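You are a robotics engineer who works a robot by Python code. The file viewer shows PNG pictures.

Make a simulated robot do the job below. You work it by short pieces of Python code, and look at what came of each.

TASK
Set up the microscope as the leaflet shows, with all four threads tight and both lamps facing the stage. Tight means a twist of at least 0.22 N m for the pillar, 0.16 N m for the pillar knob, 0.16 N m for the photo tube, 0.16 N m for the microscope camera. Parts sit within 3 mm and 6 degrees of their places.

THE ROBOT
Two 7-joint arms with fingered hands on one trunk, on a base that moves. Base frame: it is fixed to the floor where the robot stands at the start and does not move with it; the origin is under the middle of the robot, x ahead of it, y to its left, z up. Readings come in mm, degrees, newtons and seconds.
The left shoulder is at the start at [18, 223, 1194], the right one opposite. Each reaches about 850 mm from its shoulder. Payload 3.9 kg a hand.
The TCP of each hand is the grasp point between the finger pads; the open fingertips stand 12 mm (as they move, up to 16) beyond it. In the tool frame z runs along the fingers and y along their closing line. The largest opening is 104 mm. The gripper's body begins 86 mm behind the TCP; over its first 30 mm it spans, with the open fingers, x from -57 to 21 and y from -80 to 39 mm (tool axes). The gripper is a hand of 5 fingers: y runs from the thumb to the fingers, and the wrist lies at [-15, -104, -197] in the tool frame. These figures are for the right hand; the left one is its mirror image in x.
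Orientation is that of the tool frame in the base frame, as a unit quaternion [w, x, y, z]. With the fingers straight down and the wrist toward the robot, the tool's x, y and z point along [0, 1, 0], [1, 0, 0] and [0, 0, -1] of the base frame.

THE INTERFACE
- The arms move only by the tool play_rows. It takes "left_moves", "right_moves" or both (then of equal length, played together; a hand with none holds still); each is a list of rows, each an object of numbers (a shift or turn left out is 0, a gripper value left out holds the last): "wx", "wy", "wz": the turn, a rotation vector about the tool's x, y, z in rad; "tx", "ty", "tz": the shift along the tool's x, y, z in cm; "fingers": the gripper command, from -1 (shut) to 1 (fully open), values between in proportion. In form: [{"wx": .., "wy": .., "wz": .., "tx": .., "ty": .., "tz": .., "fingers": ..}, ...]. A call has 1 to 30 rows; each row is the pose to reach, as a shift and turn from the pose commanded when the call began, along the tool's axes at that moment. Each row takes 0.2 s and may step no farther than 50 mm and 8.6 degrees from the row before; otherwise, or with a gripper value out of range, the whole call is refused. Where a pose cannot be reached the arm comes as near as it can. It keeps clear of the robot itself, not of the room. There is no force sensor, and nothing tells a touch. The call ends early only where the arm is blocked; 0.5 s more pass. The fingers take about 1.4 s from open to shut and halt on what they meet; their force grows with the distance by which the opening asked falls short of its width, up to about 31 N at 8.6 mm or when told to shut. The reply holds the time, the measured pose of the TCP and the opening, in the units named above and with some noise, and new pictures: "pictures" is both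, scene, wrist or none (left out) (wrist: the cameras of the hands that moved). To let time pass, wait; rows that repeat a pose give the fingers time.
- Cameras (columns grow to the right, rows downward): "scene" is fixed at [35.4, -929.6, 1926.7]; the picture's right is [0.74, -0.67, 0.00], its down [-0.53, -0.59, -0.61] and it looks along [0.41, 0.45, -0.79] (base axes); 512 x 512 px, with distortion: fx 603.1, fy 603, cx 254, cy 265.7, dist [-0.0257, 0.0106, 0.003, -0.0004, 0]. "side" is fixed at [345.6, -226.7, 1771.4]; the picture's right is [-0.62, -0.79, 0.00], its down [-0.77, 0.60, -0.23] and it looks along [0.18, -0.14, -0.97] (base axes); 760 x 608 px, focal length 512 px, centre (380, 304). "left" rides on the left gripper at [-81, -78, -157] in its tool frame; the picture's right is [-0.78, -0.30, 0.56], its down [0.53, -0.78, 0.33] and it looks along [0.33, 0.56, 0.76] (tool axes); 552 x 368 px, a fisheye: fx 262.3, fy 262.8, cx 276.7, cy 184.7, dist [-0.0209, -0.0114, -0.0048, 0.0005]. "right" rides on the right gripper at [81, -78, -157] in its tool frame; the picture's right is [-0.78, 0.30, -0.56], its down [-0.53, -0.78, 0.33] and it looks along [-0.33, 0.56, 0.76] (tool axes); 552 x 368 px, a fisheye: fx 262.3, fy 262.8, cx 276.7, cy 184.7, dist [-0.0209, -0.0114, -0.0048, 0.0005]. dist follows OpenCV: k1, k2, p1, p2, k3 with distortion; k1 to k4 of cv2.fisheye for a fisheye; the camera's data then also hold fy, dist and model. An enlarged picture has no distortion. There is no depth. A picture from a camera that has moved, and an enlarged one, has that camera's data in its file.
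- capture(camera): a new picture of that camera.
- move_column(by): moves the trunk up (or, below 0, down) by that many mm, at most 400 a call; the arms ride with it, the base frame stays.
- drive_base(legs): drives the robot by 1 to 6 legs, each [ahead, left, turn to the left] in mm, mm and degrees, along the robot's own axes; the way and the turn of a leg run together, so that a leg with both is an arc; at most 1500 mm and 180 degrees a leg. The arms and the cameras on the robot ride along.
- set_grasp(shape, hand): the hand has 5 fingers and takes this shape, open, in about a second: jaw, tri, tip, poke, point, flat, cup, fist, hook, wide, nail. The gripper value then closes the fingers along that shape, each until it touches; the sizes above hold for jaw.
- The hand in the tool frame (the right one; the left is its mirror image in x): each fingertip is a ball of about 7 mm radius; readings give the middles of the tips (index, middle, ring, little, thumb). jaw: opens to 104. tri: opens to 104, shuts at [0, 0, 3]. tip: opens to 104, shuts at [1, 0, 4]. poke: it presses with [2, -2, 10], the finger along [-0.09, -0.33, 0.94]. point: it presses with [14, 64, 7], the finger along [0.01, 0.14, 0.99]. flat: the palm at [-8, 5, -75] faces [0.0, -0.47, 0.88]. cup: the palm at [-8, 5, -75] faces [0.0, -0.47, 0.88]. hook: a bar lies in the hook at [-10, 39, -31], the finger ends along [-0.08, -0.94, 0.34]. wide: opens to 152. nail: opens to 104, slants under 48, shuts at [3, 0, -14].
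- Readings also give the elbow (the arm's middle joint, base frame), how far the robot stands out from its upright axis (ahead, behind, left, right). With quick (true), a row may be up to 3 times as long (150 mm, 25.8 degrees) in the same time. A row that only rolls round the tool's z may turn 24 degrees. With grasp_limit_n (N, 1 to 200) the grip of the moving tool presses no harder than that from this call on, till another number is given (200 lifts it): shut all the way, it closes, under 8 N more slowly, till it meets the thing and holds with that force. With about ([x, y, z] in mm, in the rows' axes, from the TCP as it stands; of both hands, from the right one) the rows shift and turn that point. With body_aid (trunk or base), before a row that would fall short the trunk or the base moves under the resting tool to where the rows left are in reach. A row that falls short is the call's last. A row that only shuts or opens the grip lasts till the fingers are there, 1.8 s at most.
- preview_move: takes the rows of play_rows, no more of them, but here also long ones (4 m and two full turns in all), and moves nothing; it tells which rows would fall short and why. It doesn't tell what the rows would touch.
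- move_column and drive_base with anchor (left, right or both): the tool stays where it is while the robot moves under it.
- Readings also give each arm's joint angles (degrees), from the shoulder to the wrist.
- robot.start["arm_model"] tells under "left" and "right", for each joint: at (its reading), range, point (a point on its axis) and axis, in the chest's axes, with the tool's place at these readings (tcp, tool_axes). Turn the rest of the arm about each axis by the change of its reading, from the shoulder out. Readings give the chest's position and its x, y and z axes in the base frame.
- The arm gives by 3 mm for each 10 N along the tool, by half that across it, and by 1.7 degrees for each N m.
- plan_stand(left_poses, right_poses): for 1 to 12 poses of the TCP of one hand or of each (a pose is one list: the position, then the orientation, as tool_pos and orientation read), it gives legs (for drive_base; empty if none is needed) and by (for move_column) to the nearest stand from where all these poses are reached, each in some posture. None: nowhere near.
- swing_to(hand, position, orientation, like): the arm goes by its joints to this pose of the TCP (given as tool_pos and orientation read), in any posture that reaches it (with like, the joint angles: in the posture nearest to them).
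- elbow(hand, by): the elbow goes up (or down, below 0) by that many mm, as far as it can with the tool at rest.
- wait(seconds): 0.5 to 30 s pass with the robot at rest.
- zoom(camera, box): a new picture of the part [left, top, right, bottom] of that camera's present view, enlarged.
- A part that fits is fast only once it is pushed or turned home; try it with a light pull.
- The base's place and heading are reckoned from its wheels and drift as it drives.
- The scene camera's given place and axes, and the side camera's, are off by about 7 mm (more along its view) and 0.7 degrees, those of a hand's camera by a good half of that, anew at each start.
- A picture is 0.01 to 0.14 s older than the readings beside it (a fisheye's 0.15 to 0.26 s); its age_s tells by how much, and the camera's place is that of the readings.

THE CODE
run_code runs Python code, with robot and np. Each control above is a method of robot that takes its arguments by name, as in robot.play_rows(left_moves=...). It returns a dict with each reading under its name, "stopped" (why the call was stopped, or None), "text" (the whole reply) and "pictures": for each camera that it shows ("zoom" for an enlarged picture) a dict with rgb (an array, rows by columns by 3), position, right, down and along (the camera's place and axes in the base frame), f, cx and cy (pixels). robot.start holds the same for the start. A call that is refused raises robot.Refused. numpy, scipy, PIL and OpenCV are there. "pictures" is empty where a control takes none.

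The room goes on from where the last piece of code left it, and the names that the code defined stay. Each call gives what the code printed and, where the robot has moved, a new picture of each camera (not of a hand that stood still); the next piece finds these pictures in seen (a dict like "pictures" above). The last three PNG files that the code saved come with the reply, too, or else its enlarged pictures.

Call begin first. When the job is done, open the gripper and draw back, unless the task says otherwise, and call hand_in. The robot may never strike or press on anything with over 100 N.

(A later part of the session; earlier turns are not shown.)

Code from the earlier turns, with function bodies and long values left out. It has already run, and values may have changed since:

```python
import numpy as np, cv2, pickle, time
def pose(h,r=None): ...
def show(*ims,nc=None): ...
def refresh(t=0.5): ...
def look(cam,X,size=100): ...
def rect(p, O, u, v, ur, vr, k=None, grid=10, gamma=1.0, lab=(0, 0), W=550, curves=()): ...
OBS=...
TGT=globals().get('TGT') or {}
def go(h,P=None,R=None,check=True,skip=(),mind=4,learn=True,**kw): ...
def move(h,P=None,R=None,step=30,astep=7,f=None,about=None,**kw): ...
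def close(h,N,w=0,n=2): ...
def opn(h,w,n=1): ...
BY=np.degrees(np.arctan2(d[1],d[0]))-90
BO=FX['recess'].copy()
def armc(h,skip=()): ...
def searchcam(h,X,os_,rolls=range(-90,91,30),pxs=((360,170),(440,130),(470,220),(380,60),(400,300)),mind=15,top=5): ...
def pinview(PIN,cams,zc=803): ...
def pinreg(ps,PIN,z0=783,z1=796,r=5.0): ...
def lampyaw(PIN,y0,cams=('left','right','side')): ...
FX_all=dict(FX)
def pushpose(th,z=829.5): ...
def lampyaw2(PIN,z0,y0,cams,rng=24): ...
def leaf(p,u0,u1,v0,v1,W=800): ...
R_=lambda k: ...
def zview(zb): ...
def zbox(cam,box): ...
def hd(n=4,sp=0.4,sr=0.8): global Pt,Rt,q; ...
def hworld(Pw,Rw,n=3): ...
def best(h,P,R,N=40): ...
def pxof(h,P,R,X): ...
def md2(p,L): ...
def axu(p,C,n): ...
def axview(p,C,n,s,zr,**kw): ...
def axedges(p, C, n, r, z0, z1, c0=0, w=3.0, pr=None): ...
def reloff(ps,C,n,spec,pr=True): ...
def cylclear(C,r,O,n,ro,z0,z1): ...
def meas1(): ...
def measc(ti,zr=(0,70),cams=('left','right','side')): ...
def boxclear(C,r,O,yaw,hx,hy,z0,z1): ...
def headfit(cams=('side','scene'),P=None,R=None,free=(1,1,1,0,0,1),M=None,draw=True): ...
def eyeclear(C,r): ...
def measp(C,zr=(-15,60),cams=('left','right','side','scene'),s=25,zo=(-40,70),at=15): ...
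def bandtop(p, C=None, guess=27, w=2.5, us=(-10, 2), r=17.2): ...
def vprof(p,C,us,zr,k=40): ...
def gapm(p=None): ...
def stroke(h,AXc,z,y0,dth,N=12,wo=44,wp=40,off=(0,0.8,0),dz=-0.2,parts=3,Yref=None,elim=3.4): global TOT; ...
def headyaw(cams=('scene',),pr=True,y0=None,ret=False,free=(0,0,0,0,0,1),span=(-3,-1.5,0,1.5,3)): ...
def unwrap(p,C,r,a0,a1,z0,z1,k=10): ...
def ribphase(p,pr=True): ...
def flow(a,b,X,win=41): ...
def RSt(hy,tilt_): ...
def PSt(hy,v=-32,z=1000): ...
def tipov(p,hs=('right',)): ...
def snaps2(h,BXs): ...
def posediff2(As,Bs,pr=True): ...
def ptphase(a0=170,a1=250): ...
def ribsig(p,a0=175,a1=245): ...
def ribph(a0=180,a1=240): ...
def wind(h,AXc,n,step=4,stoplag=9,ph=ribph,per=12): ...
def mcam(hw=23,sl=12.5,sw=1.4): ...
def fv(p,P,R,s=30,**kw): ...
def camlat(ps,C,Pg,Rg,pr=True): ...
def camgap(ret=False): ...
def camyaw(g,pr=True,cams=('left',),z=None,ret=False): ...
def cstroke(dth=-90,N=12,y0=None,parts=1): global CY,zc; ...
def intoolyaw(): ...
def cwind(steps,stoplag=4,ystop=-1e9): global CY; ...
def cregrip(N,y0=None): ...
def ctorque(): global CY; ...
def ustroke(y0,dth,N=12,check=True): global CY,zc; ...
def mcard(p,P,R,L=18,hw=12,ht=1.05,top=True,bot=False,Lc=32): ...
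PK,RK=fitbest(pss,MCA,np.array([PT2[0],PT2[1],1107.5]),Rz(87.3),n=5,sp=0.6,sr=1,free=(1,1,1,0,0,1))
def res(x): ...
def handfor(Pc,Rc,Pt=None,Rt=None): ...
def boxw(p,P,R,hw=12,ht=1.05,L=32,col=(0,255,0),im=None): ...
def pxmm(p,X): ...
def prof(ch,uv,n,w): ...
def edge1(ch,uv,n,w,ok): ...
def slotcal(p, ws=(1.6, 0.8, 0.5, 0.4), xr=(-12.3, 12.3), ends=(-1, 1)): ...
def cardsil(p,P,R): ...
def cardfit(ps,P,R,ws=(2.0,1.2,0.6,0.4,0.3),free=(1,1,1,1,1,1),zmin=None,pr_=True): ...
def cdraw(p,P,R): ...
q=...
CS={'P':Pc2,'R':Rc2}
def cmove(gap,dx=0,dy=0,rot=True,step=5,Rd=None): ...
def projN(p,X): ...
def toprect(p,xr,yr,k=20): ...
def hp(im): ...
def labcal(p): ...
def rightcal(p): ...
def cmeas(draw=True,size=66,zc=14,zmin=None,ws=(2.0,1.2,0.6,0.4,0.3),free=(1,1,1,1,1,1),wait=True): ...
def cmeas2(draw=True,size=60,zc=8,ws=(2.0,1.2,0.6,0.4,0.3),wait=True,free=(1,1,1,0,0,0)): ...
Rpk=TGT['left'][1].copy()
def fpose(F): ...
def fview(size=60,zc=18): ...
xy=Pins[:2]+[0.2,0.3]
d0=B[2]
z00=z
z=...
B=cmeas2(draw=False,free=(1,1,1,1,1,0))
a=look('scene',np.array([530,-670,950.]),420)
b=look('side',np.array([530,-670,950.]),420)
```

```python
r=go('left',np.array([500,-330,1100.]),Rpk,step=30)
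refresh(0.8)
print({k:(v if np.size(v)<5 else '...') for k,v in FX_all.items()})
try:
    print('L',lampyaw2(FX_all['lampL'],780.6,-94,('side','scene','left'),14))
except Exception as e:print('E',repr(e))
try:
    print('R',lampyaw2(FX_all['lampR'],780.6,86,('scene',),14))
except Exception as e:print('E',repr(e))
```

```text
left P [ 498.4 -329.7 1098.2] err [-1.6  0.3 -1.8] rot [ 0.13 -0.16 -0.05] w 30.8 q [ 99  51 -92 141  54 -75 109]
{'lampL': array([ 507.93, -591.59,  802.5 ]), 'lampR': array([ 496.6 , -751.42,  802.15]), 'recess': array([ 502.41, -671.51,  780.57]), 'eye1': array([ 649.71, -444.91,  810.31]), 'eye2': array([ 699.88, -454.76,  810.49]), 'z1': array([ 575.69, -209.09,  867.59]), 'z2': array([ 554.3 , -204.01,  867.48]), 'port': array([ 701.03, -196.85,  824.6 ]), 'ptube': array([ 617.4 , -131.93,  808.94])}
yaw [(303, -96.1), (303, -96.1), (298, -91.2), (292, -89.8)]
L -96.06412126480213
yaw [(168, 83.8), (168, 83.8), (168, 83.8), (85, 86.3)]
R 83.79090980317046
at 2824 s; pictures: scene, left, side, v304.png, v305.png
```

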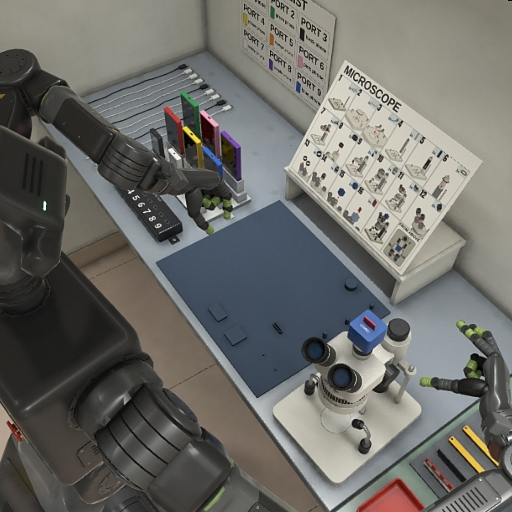

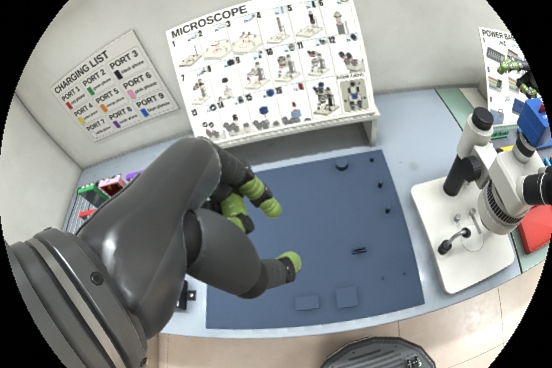

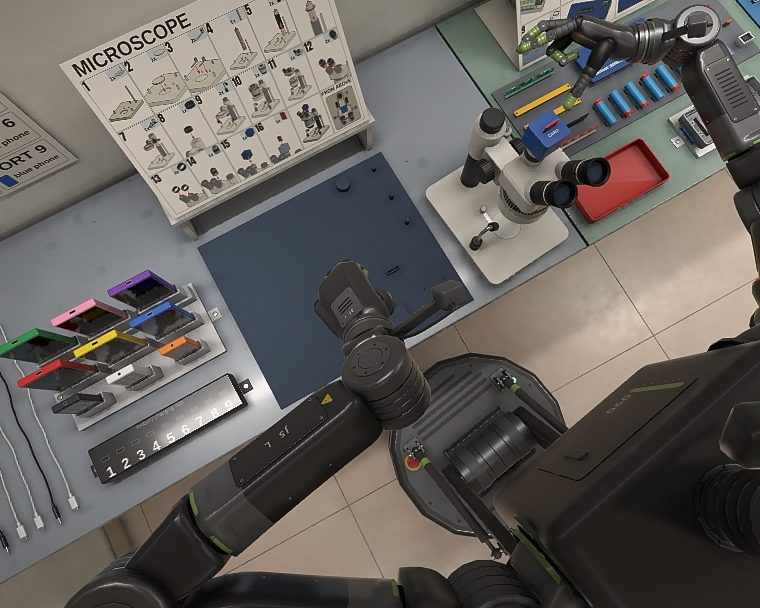

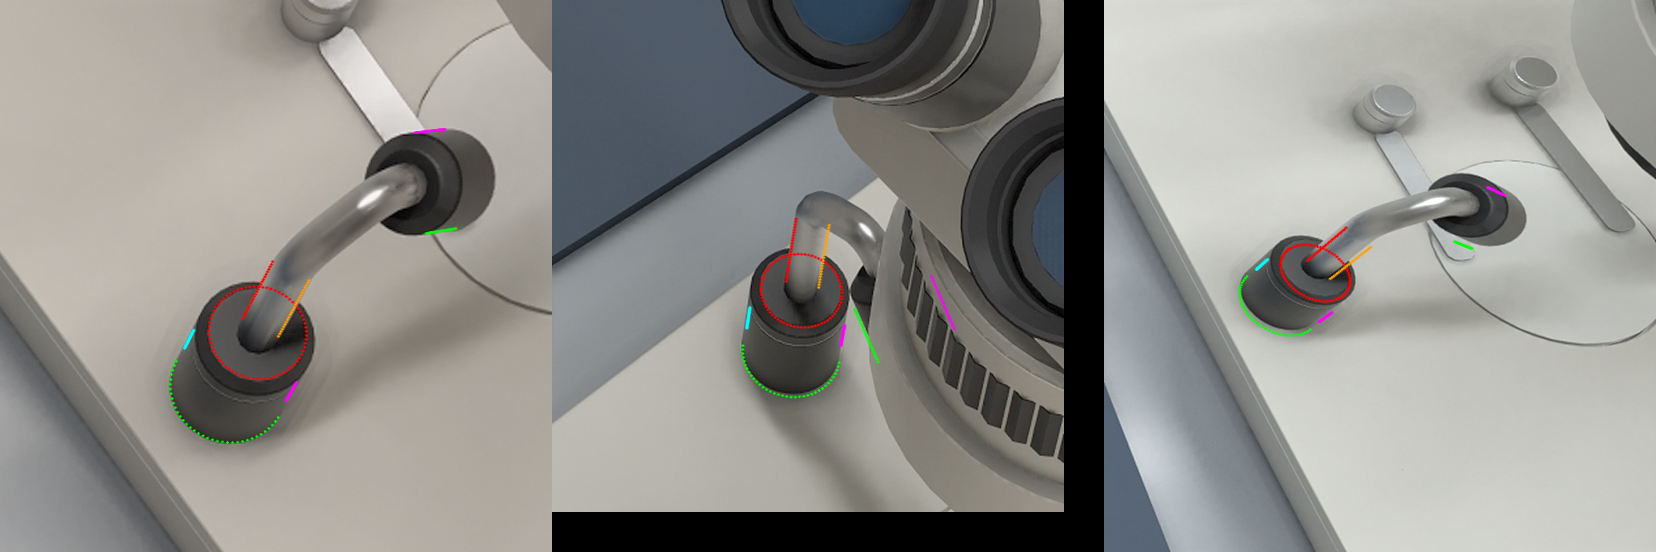

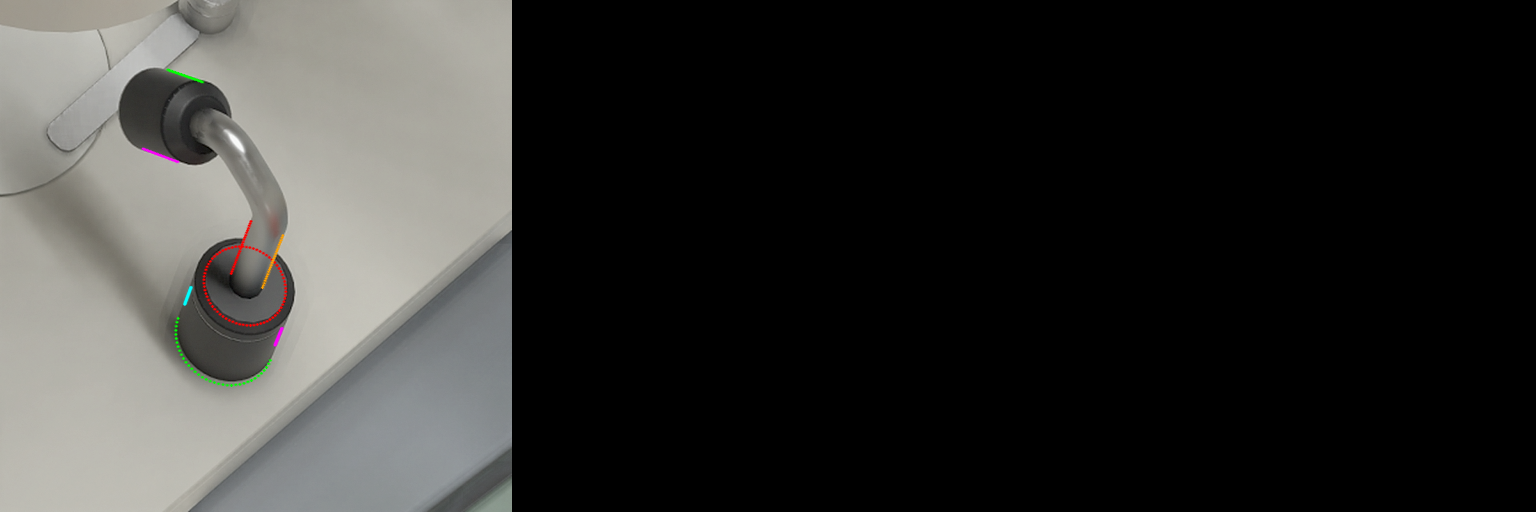

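```python
ims=[zbox('side',b)['rgb'] for b in [(70,35,230,163),(205,-0,365,128),(115,115,275,243),(225,75,385,203)]]
show(*ims,nc=2)
```

```text
at 2824 s; pictures: v306.png
```

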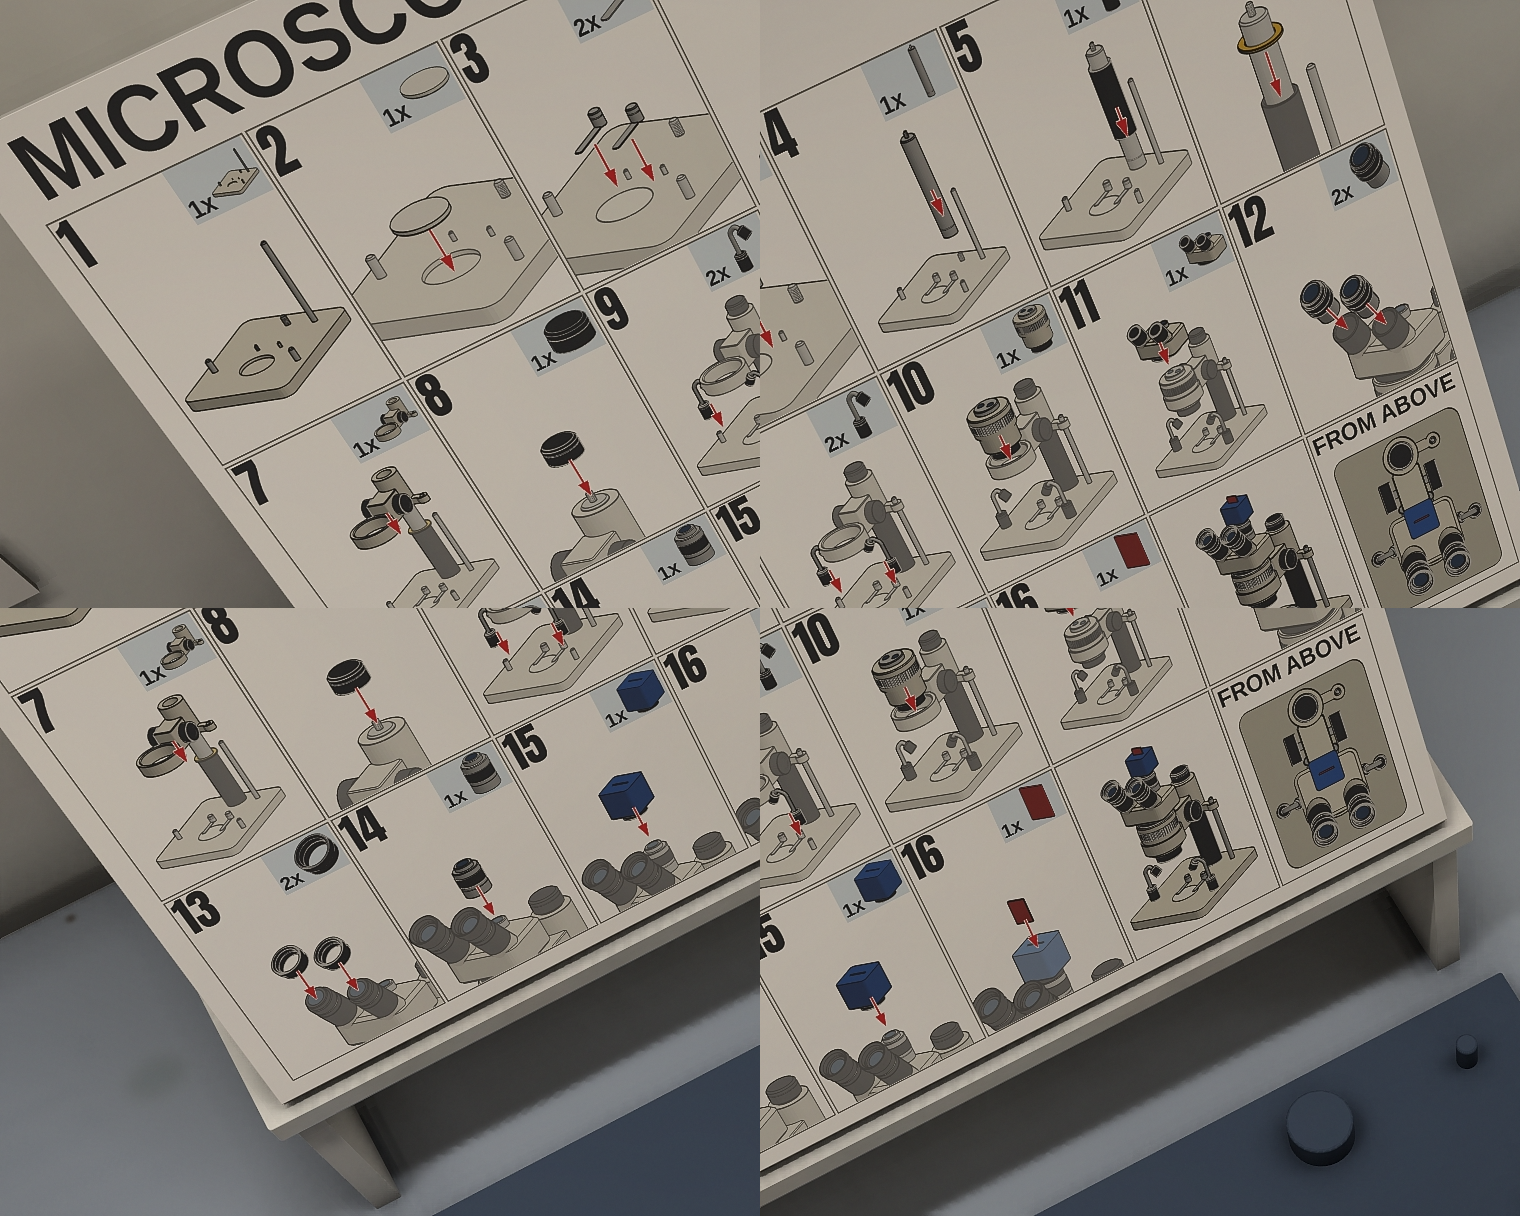

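```python
a=look('side',np.array([480,-670,1040.]),230);b=look('scene',np.array([500,-670,1030.]),250);c_=look('right',np.array([480,-670,1020.]),190);d_=look('right',np.array([540,-680,860.]),200)
show(a['rgb'],b['rgb'],c_['rgb'],d_['rgb'],nc=2)
```

```text
at 2824 s; pictures: v307.png
```

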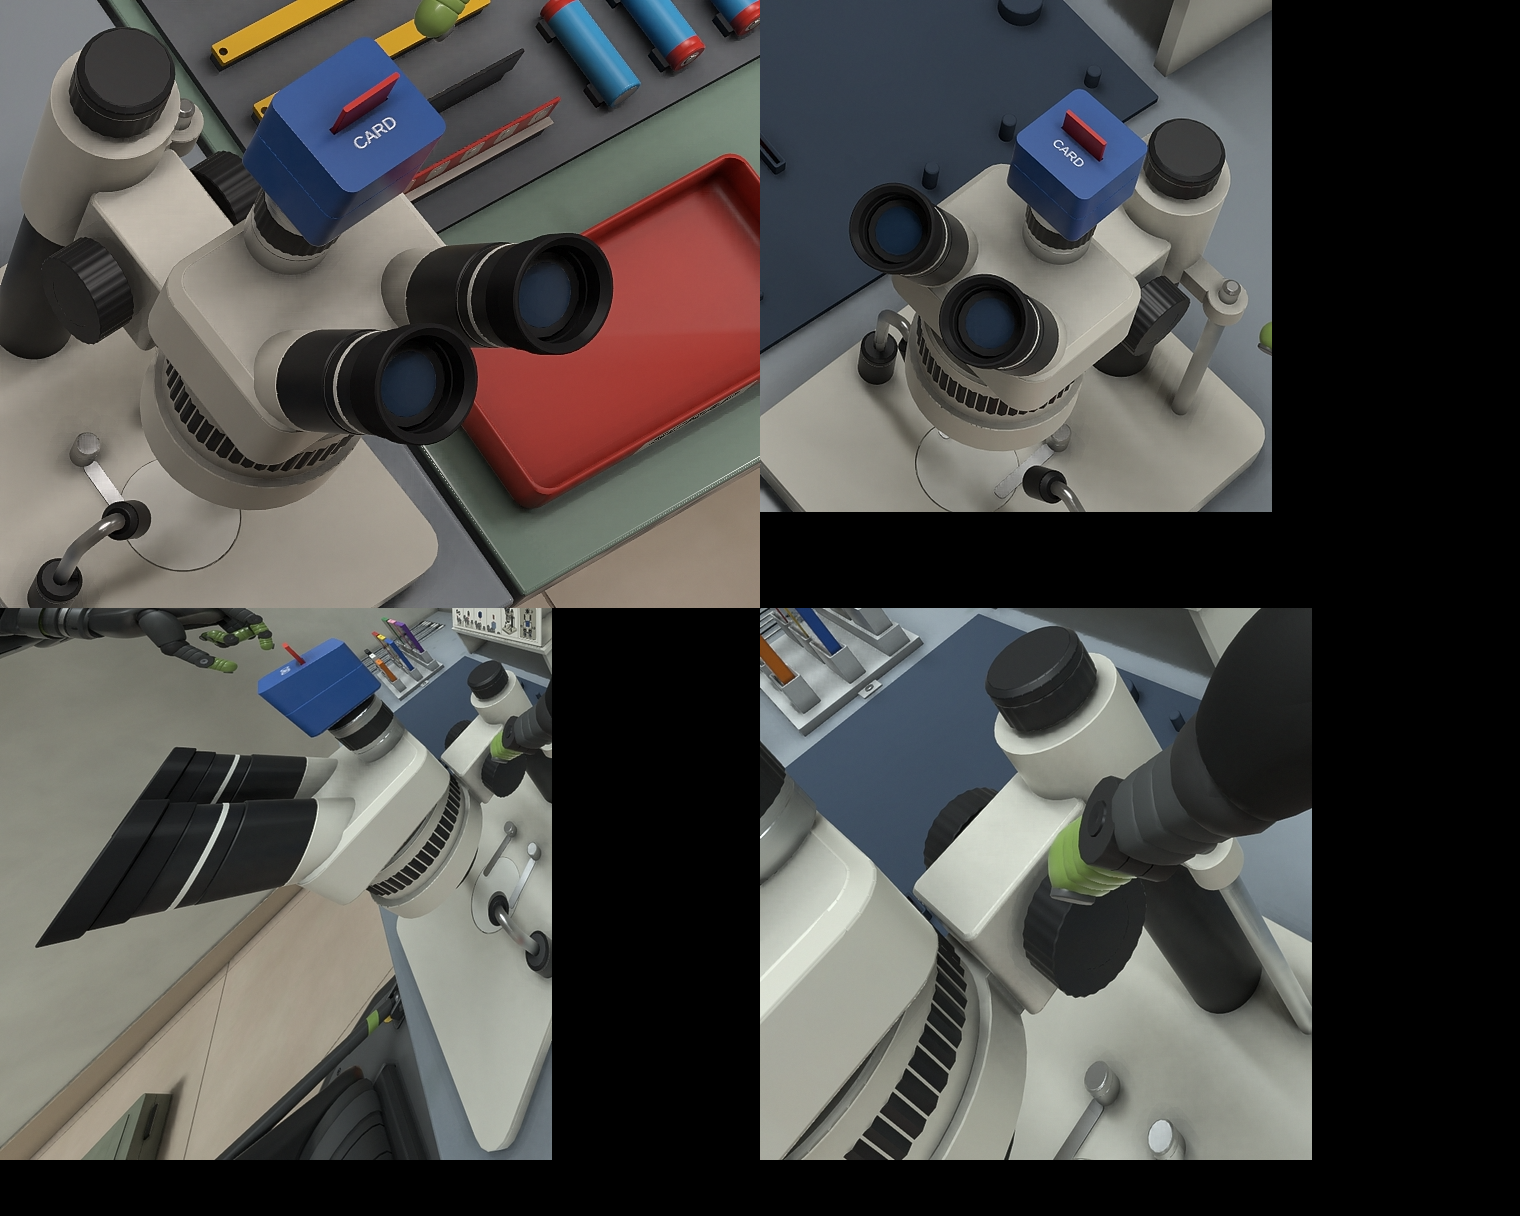

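```python
u=np.array([np.cos(np.radians(BY)),np.sin(np.radians(BY)),0]);v=np.array([-u[1],u[0],0]);O=np.r_[BO[:2],782.0]
ims=[]
for cam in ('left','side','scene'):
    p=look(cam,O+u*15,120)
    ims.append(rect(p,O,u,v,(-40,65),(-45,45),k=5,grid=10))
show(*ims,nc=3)
```

```text
at 2824 s; pictures: v308.png
```

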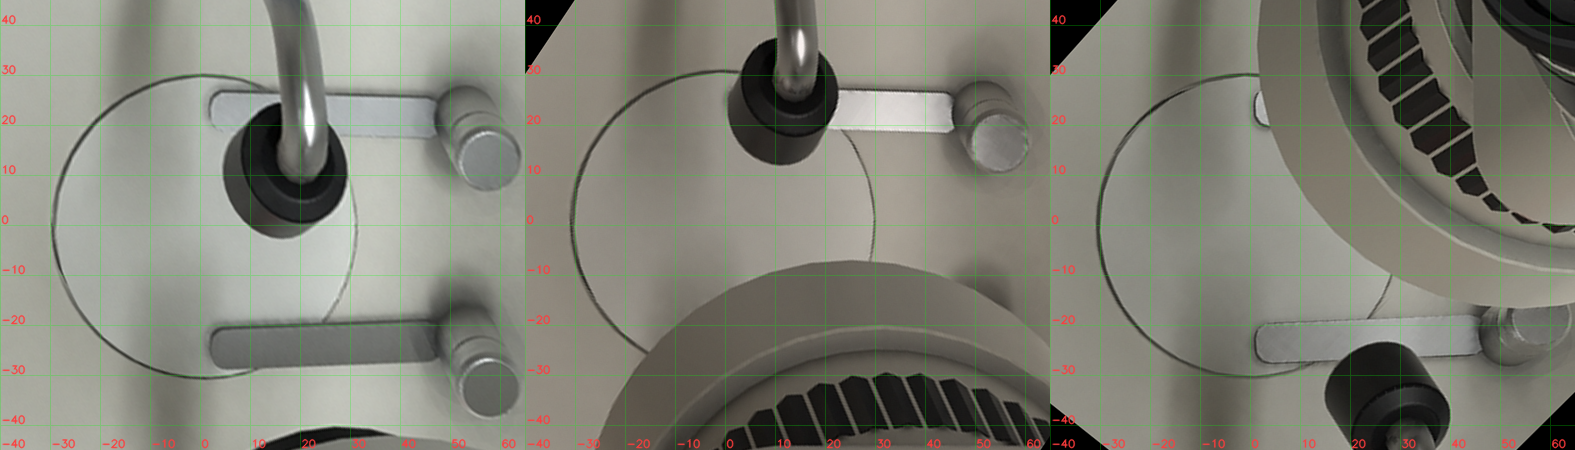

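```python
Pr,Rr=TGT['right']
r=go('right',Pr+[0,-50,20],Rr,step=20)
r=go('right',Pr+[-70,-110,70],Rr,step=25)
opn('left',104)
r=go('left',np.array([470,-270,1100.]),Rpk,step=25)
refresh(2.0)
print('head',headyaw(('scene','side'),free=(1,1,0,0,0,1)))
q=labcal(look('scene',PK+[0,0,8],60));print(q['shift'],q['sres'])
print(pose('left')[0],pose('right')[0]);armc('left');armc('right')
a=look('scene',np.array([530,-670,950.]),380);b=look('side',np.array([530,-670,950.]),380)
show(a['rgb'],b['rgb'],nc=2)
```

```text
right P [ 617.1 -827.1 1063. ] err [-0.88  0.25  0.92] rot [-0.03 -0.11  0.1 ] w 102.7 q [ 28  53  -3  60 128 -77 -21]
right P [ 545.  -885.8 1112. ] err [-2.98  1.55 -0.08] rot [-0.03 -0.11  0.1 ] w 102.7 q [ 14  63   9  65 137 -82 -19]
left width 101.7 tips [[0.9, 55.9, 3.2], [9.1, -2.6, -46.8], [24.8, -6.8, -56.0], [36.3, -8.1, -61.9], [-0.6, -59.9, 1.9]]
PREVIEW [ 470. -270. 1100.] row 1 (row 1: joint 4 at its end (1 is at the shoulder); short by 34.0 mm and 0.0 degrees; the last pose is in reach with the trunk moved by -100.0 mm; with body_aid the robot looks for a place from which the rows are in reach)
Traceback (most recent call last):
  File "code355", line 5, in <module>
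    r=go('left',np.array([470,-270,1100.]),Rpk,step=25)
Short: preview
at 2829 s; pictures: scene, right, left, side
```

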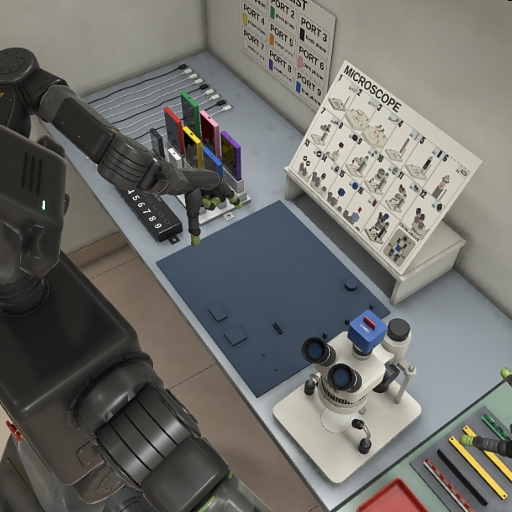

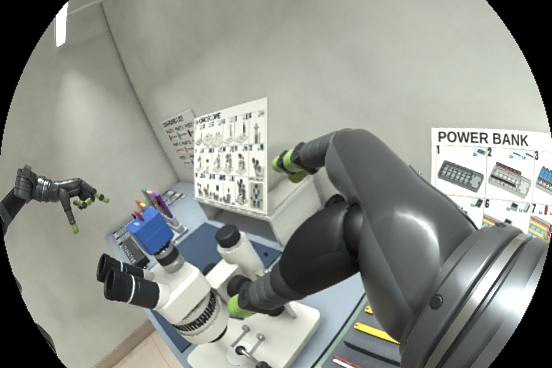

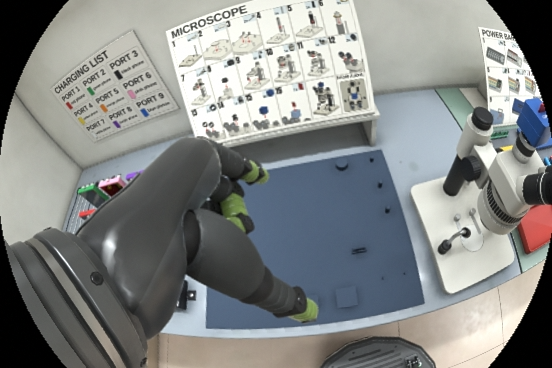

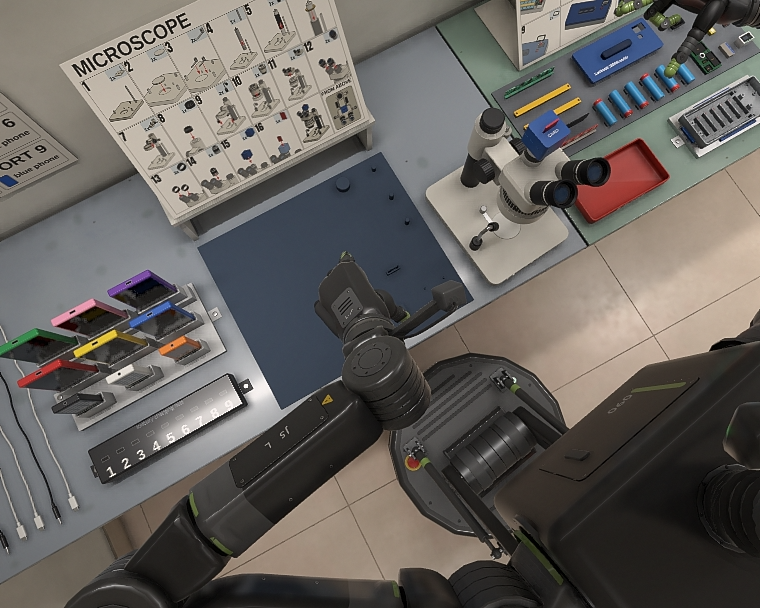

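```python
refresh(4.0)
print('head',headyaw(('scene','side'),free=(1,1,0,0,0,1)))
q=labcal(look('scene',PK+[0,0,8],60));print(q['shift'],q['sres'])
print(pose('left')[0],pose('right')[0])
a=look('scene',np.array([530,-670,950.]),380);b=look('side',np.array([530,-670,950.]),380)
show(a['rgb'],b['rgb'],rect(q,PK,-RK[:,0],np.array([0,0,1.]),(-16,16),(-4,24),k=10,grid=5),nc=2)
```

```text
head yaw 176.17 [ 501.6 -670.1  970.4] [-0.12 -0.15] [2243, 2242, 2032, 1705, 1625]
head 176.17454324479363
[0.05 0.05 0.  ] 0.982002317905426
[ 498.4 -329.2 1098. ] [ 545.3 -885.6 1112. ]
at 2833 s; pictures: scene, side, v309.png
```

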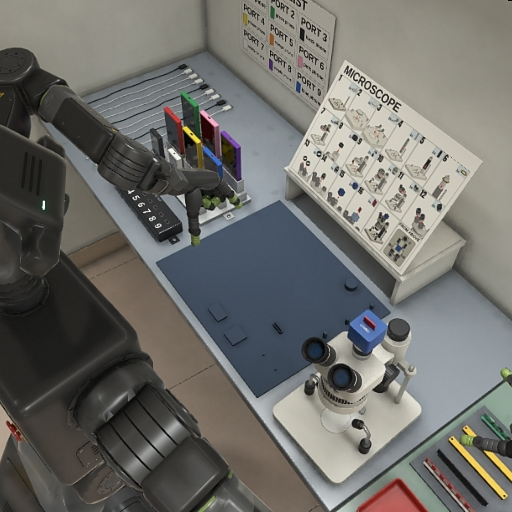

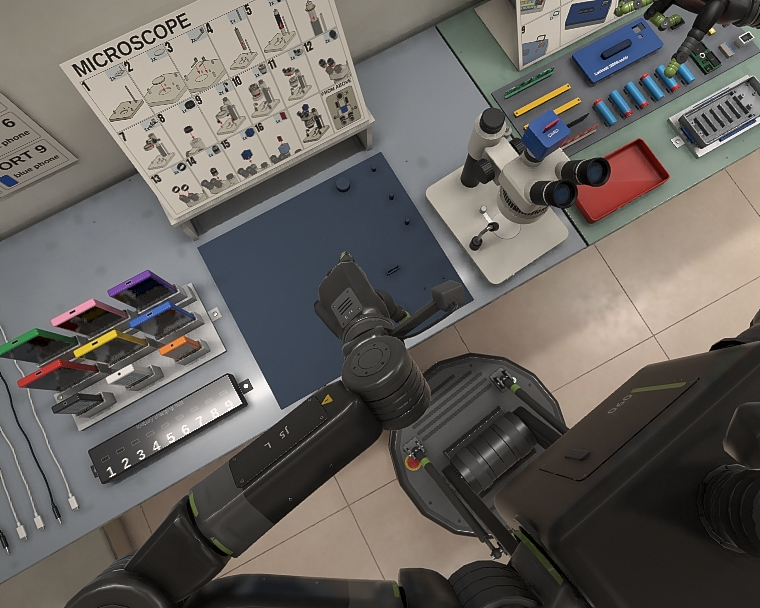

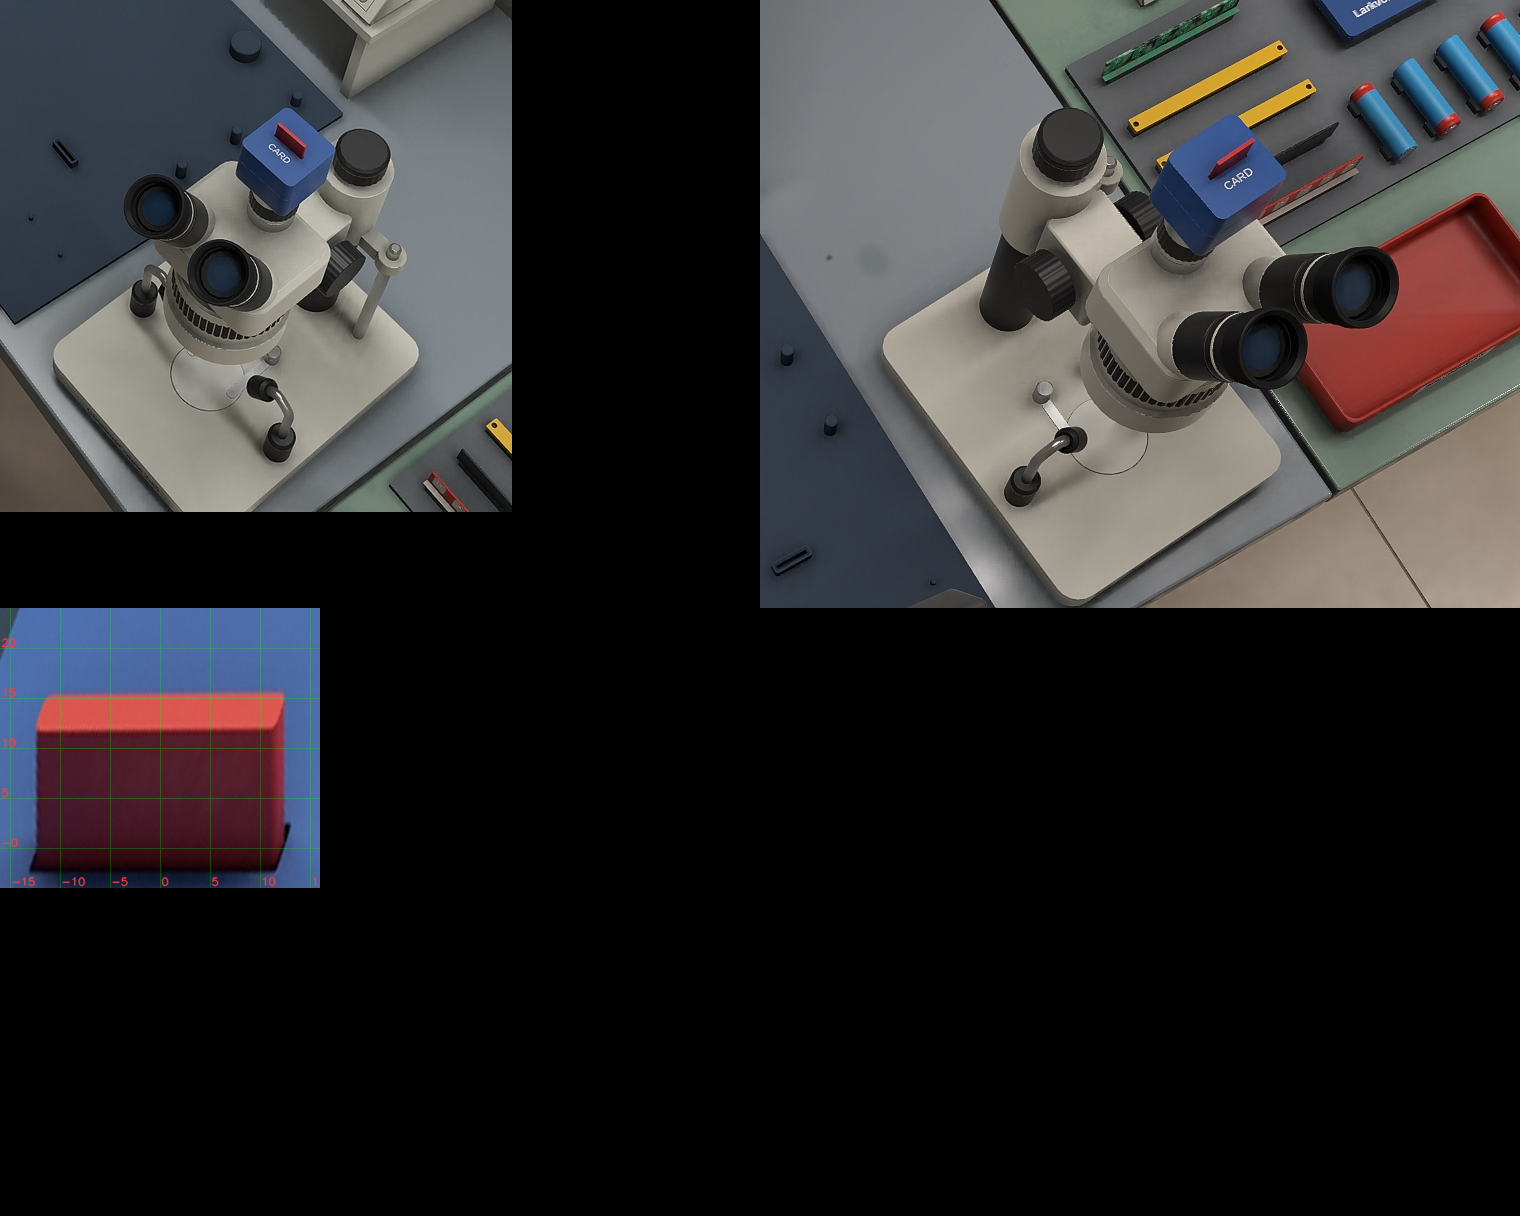

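Request:
hand_in()

```text
Handed in.
```

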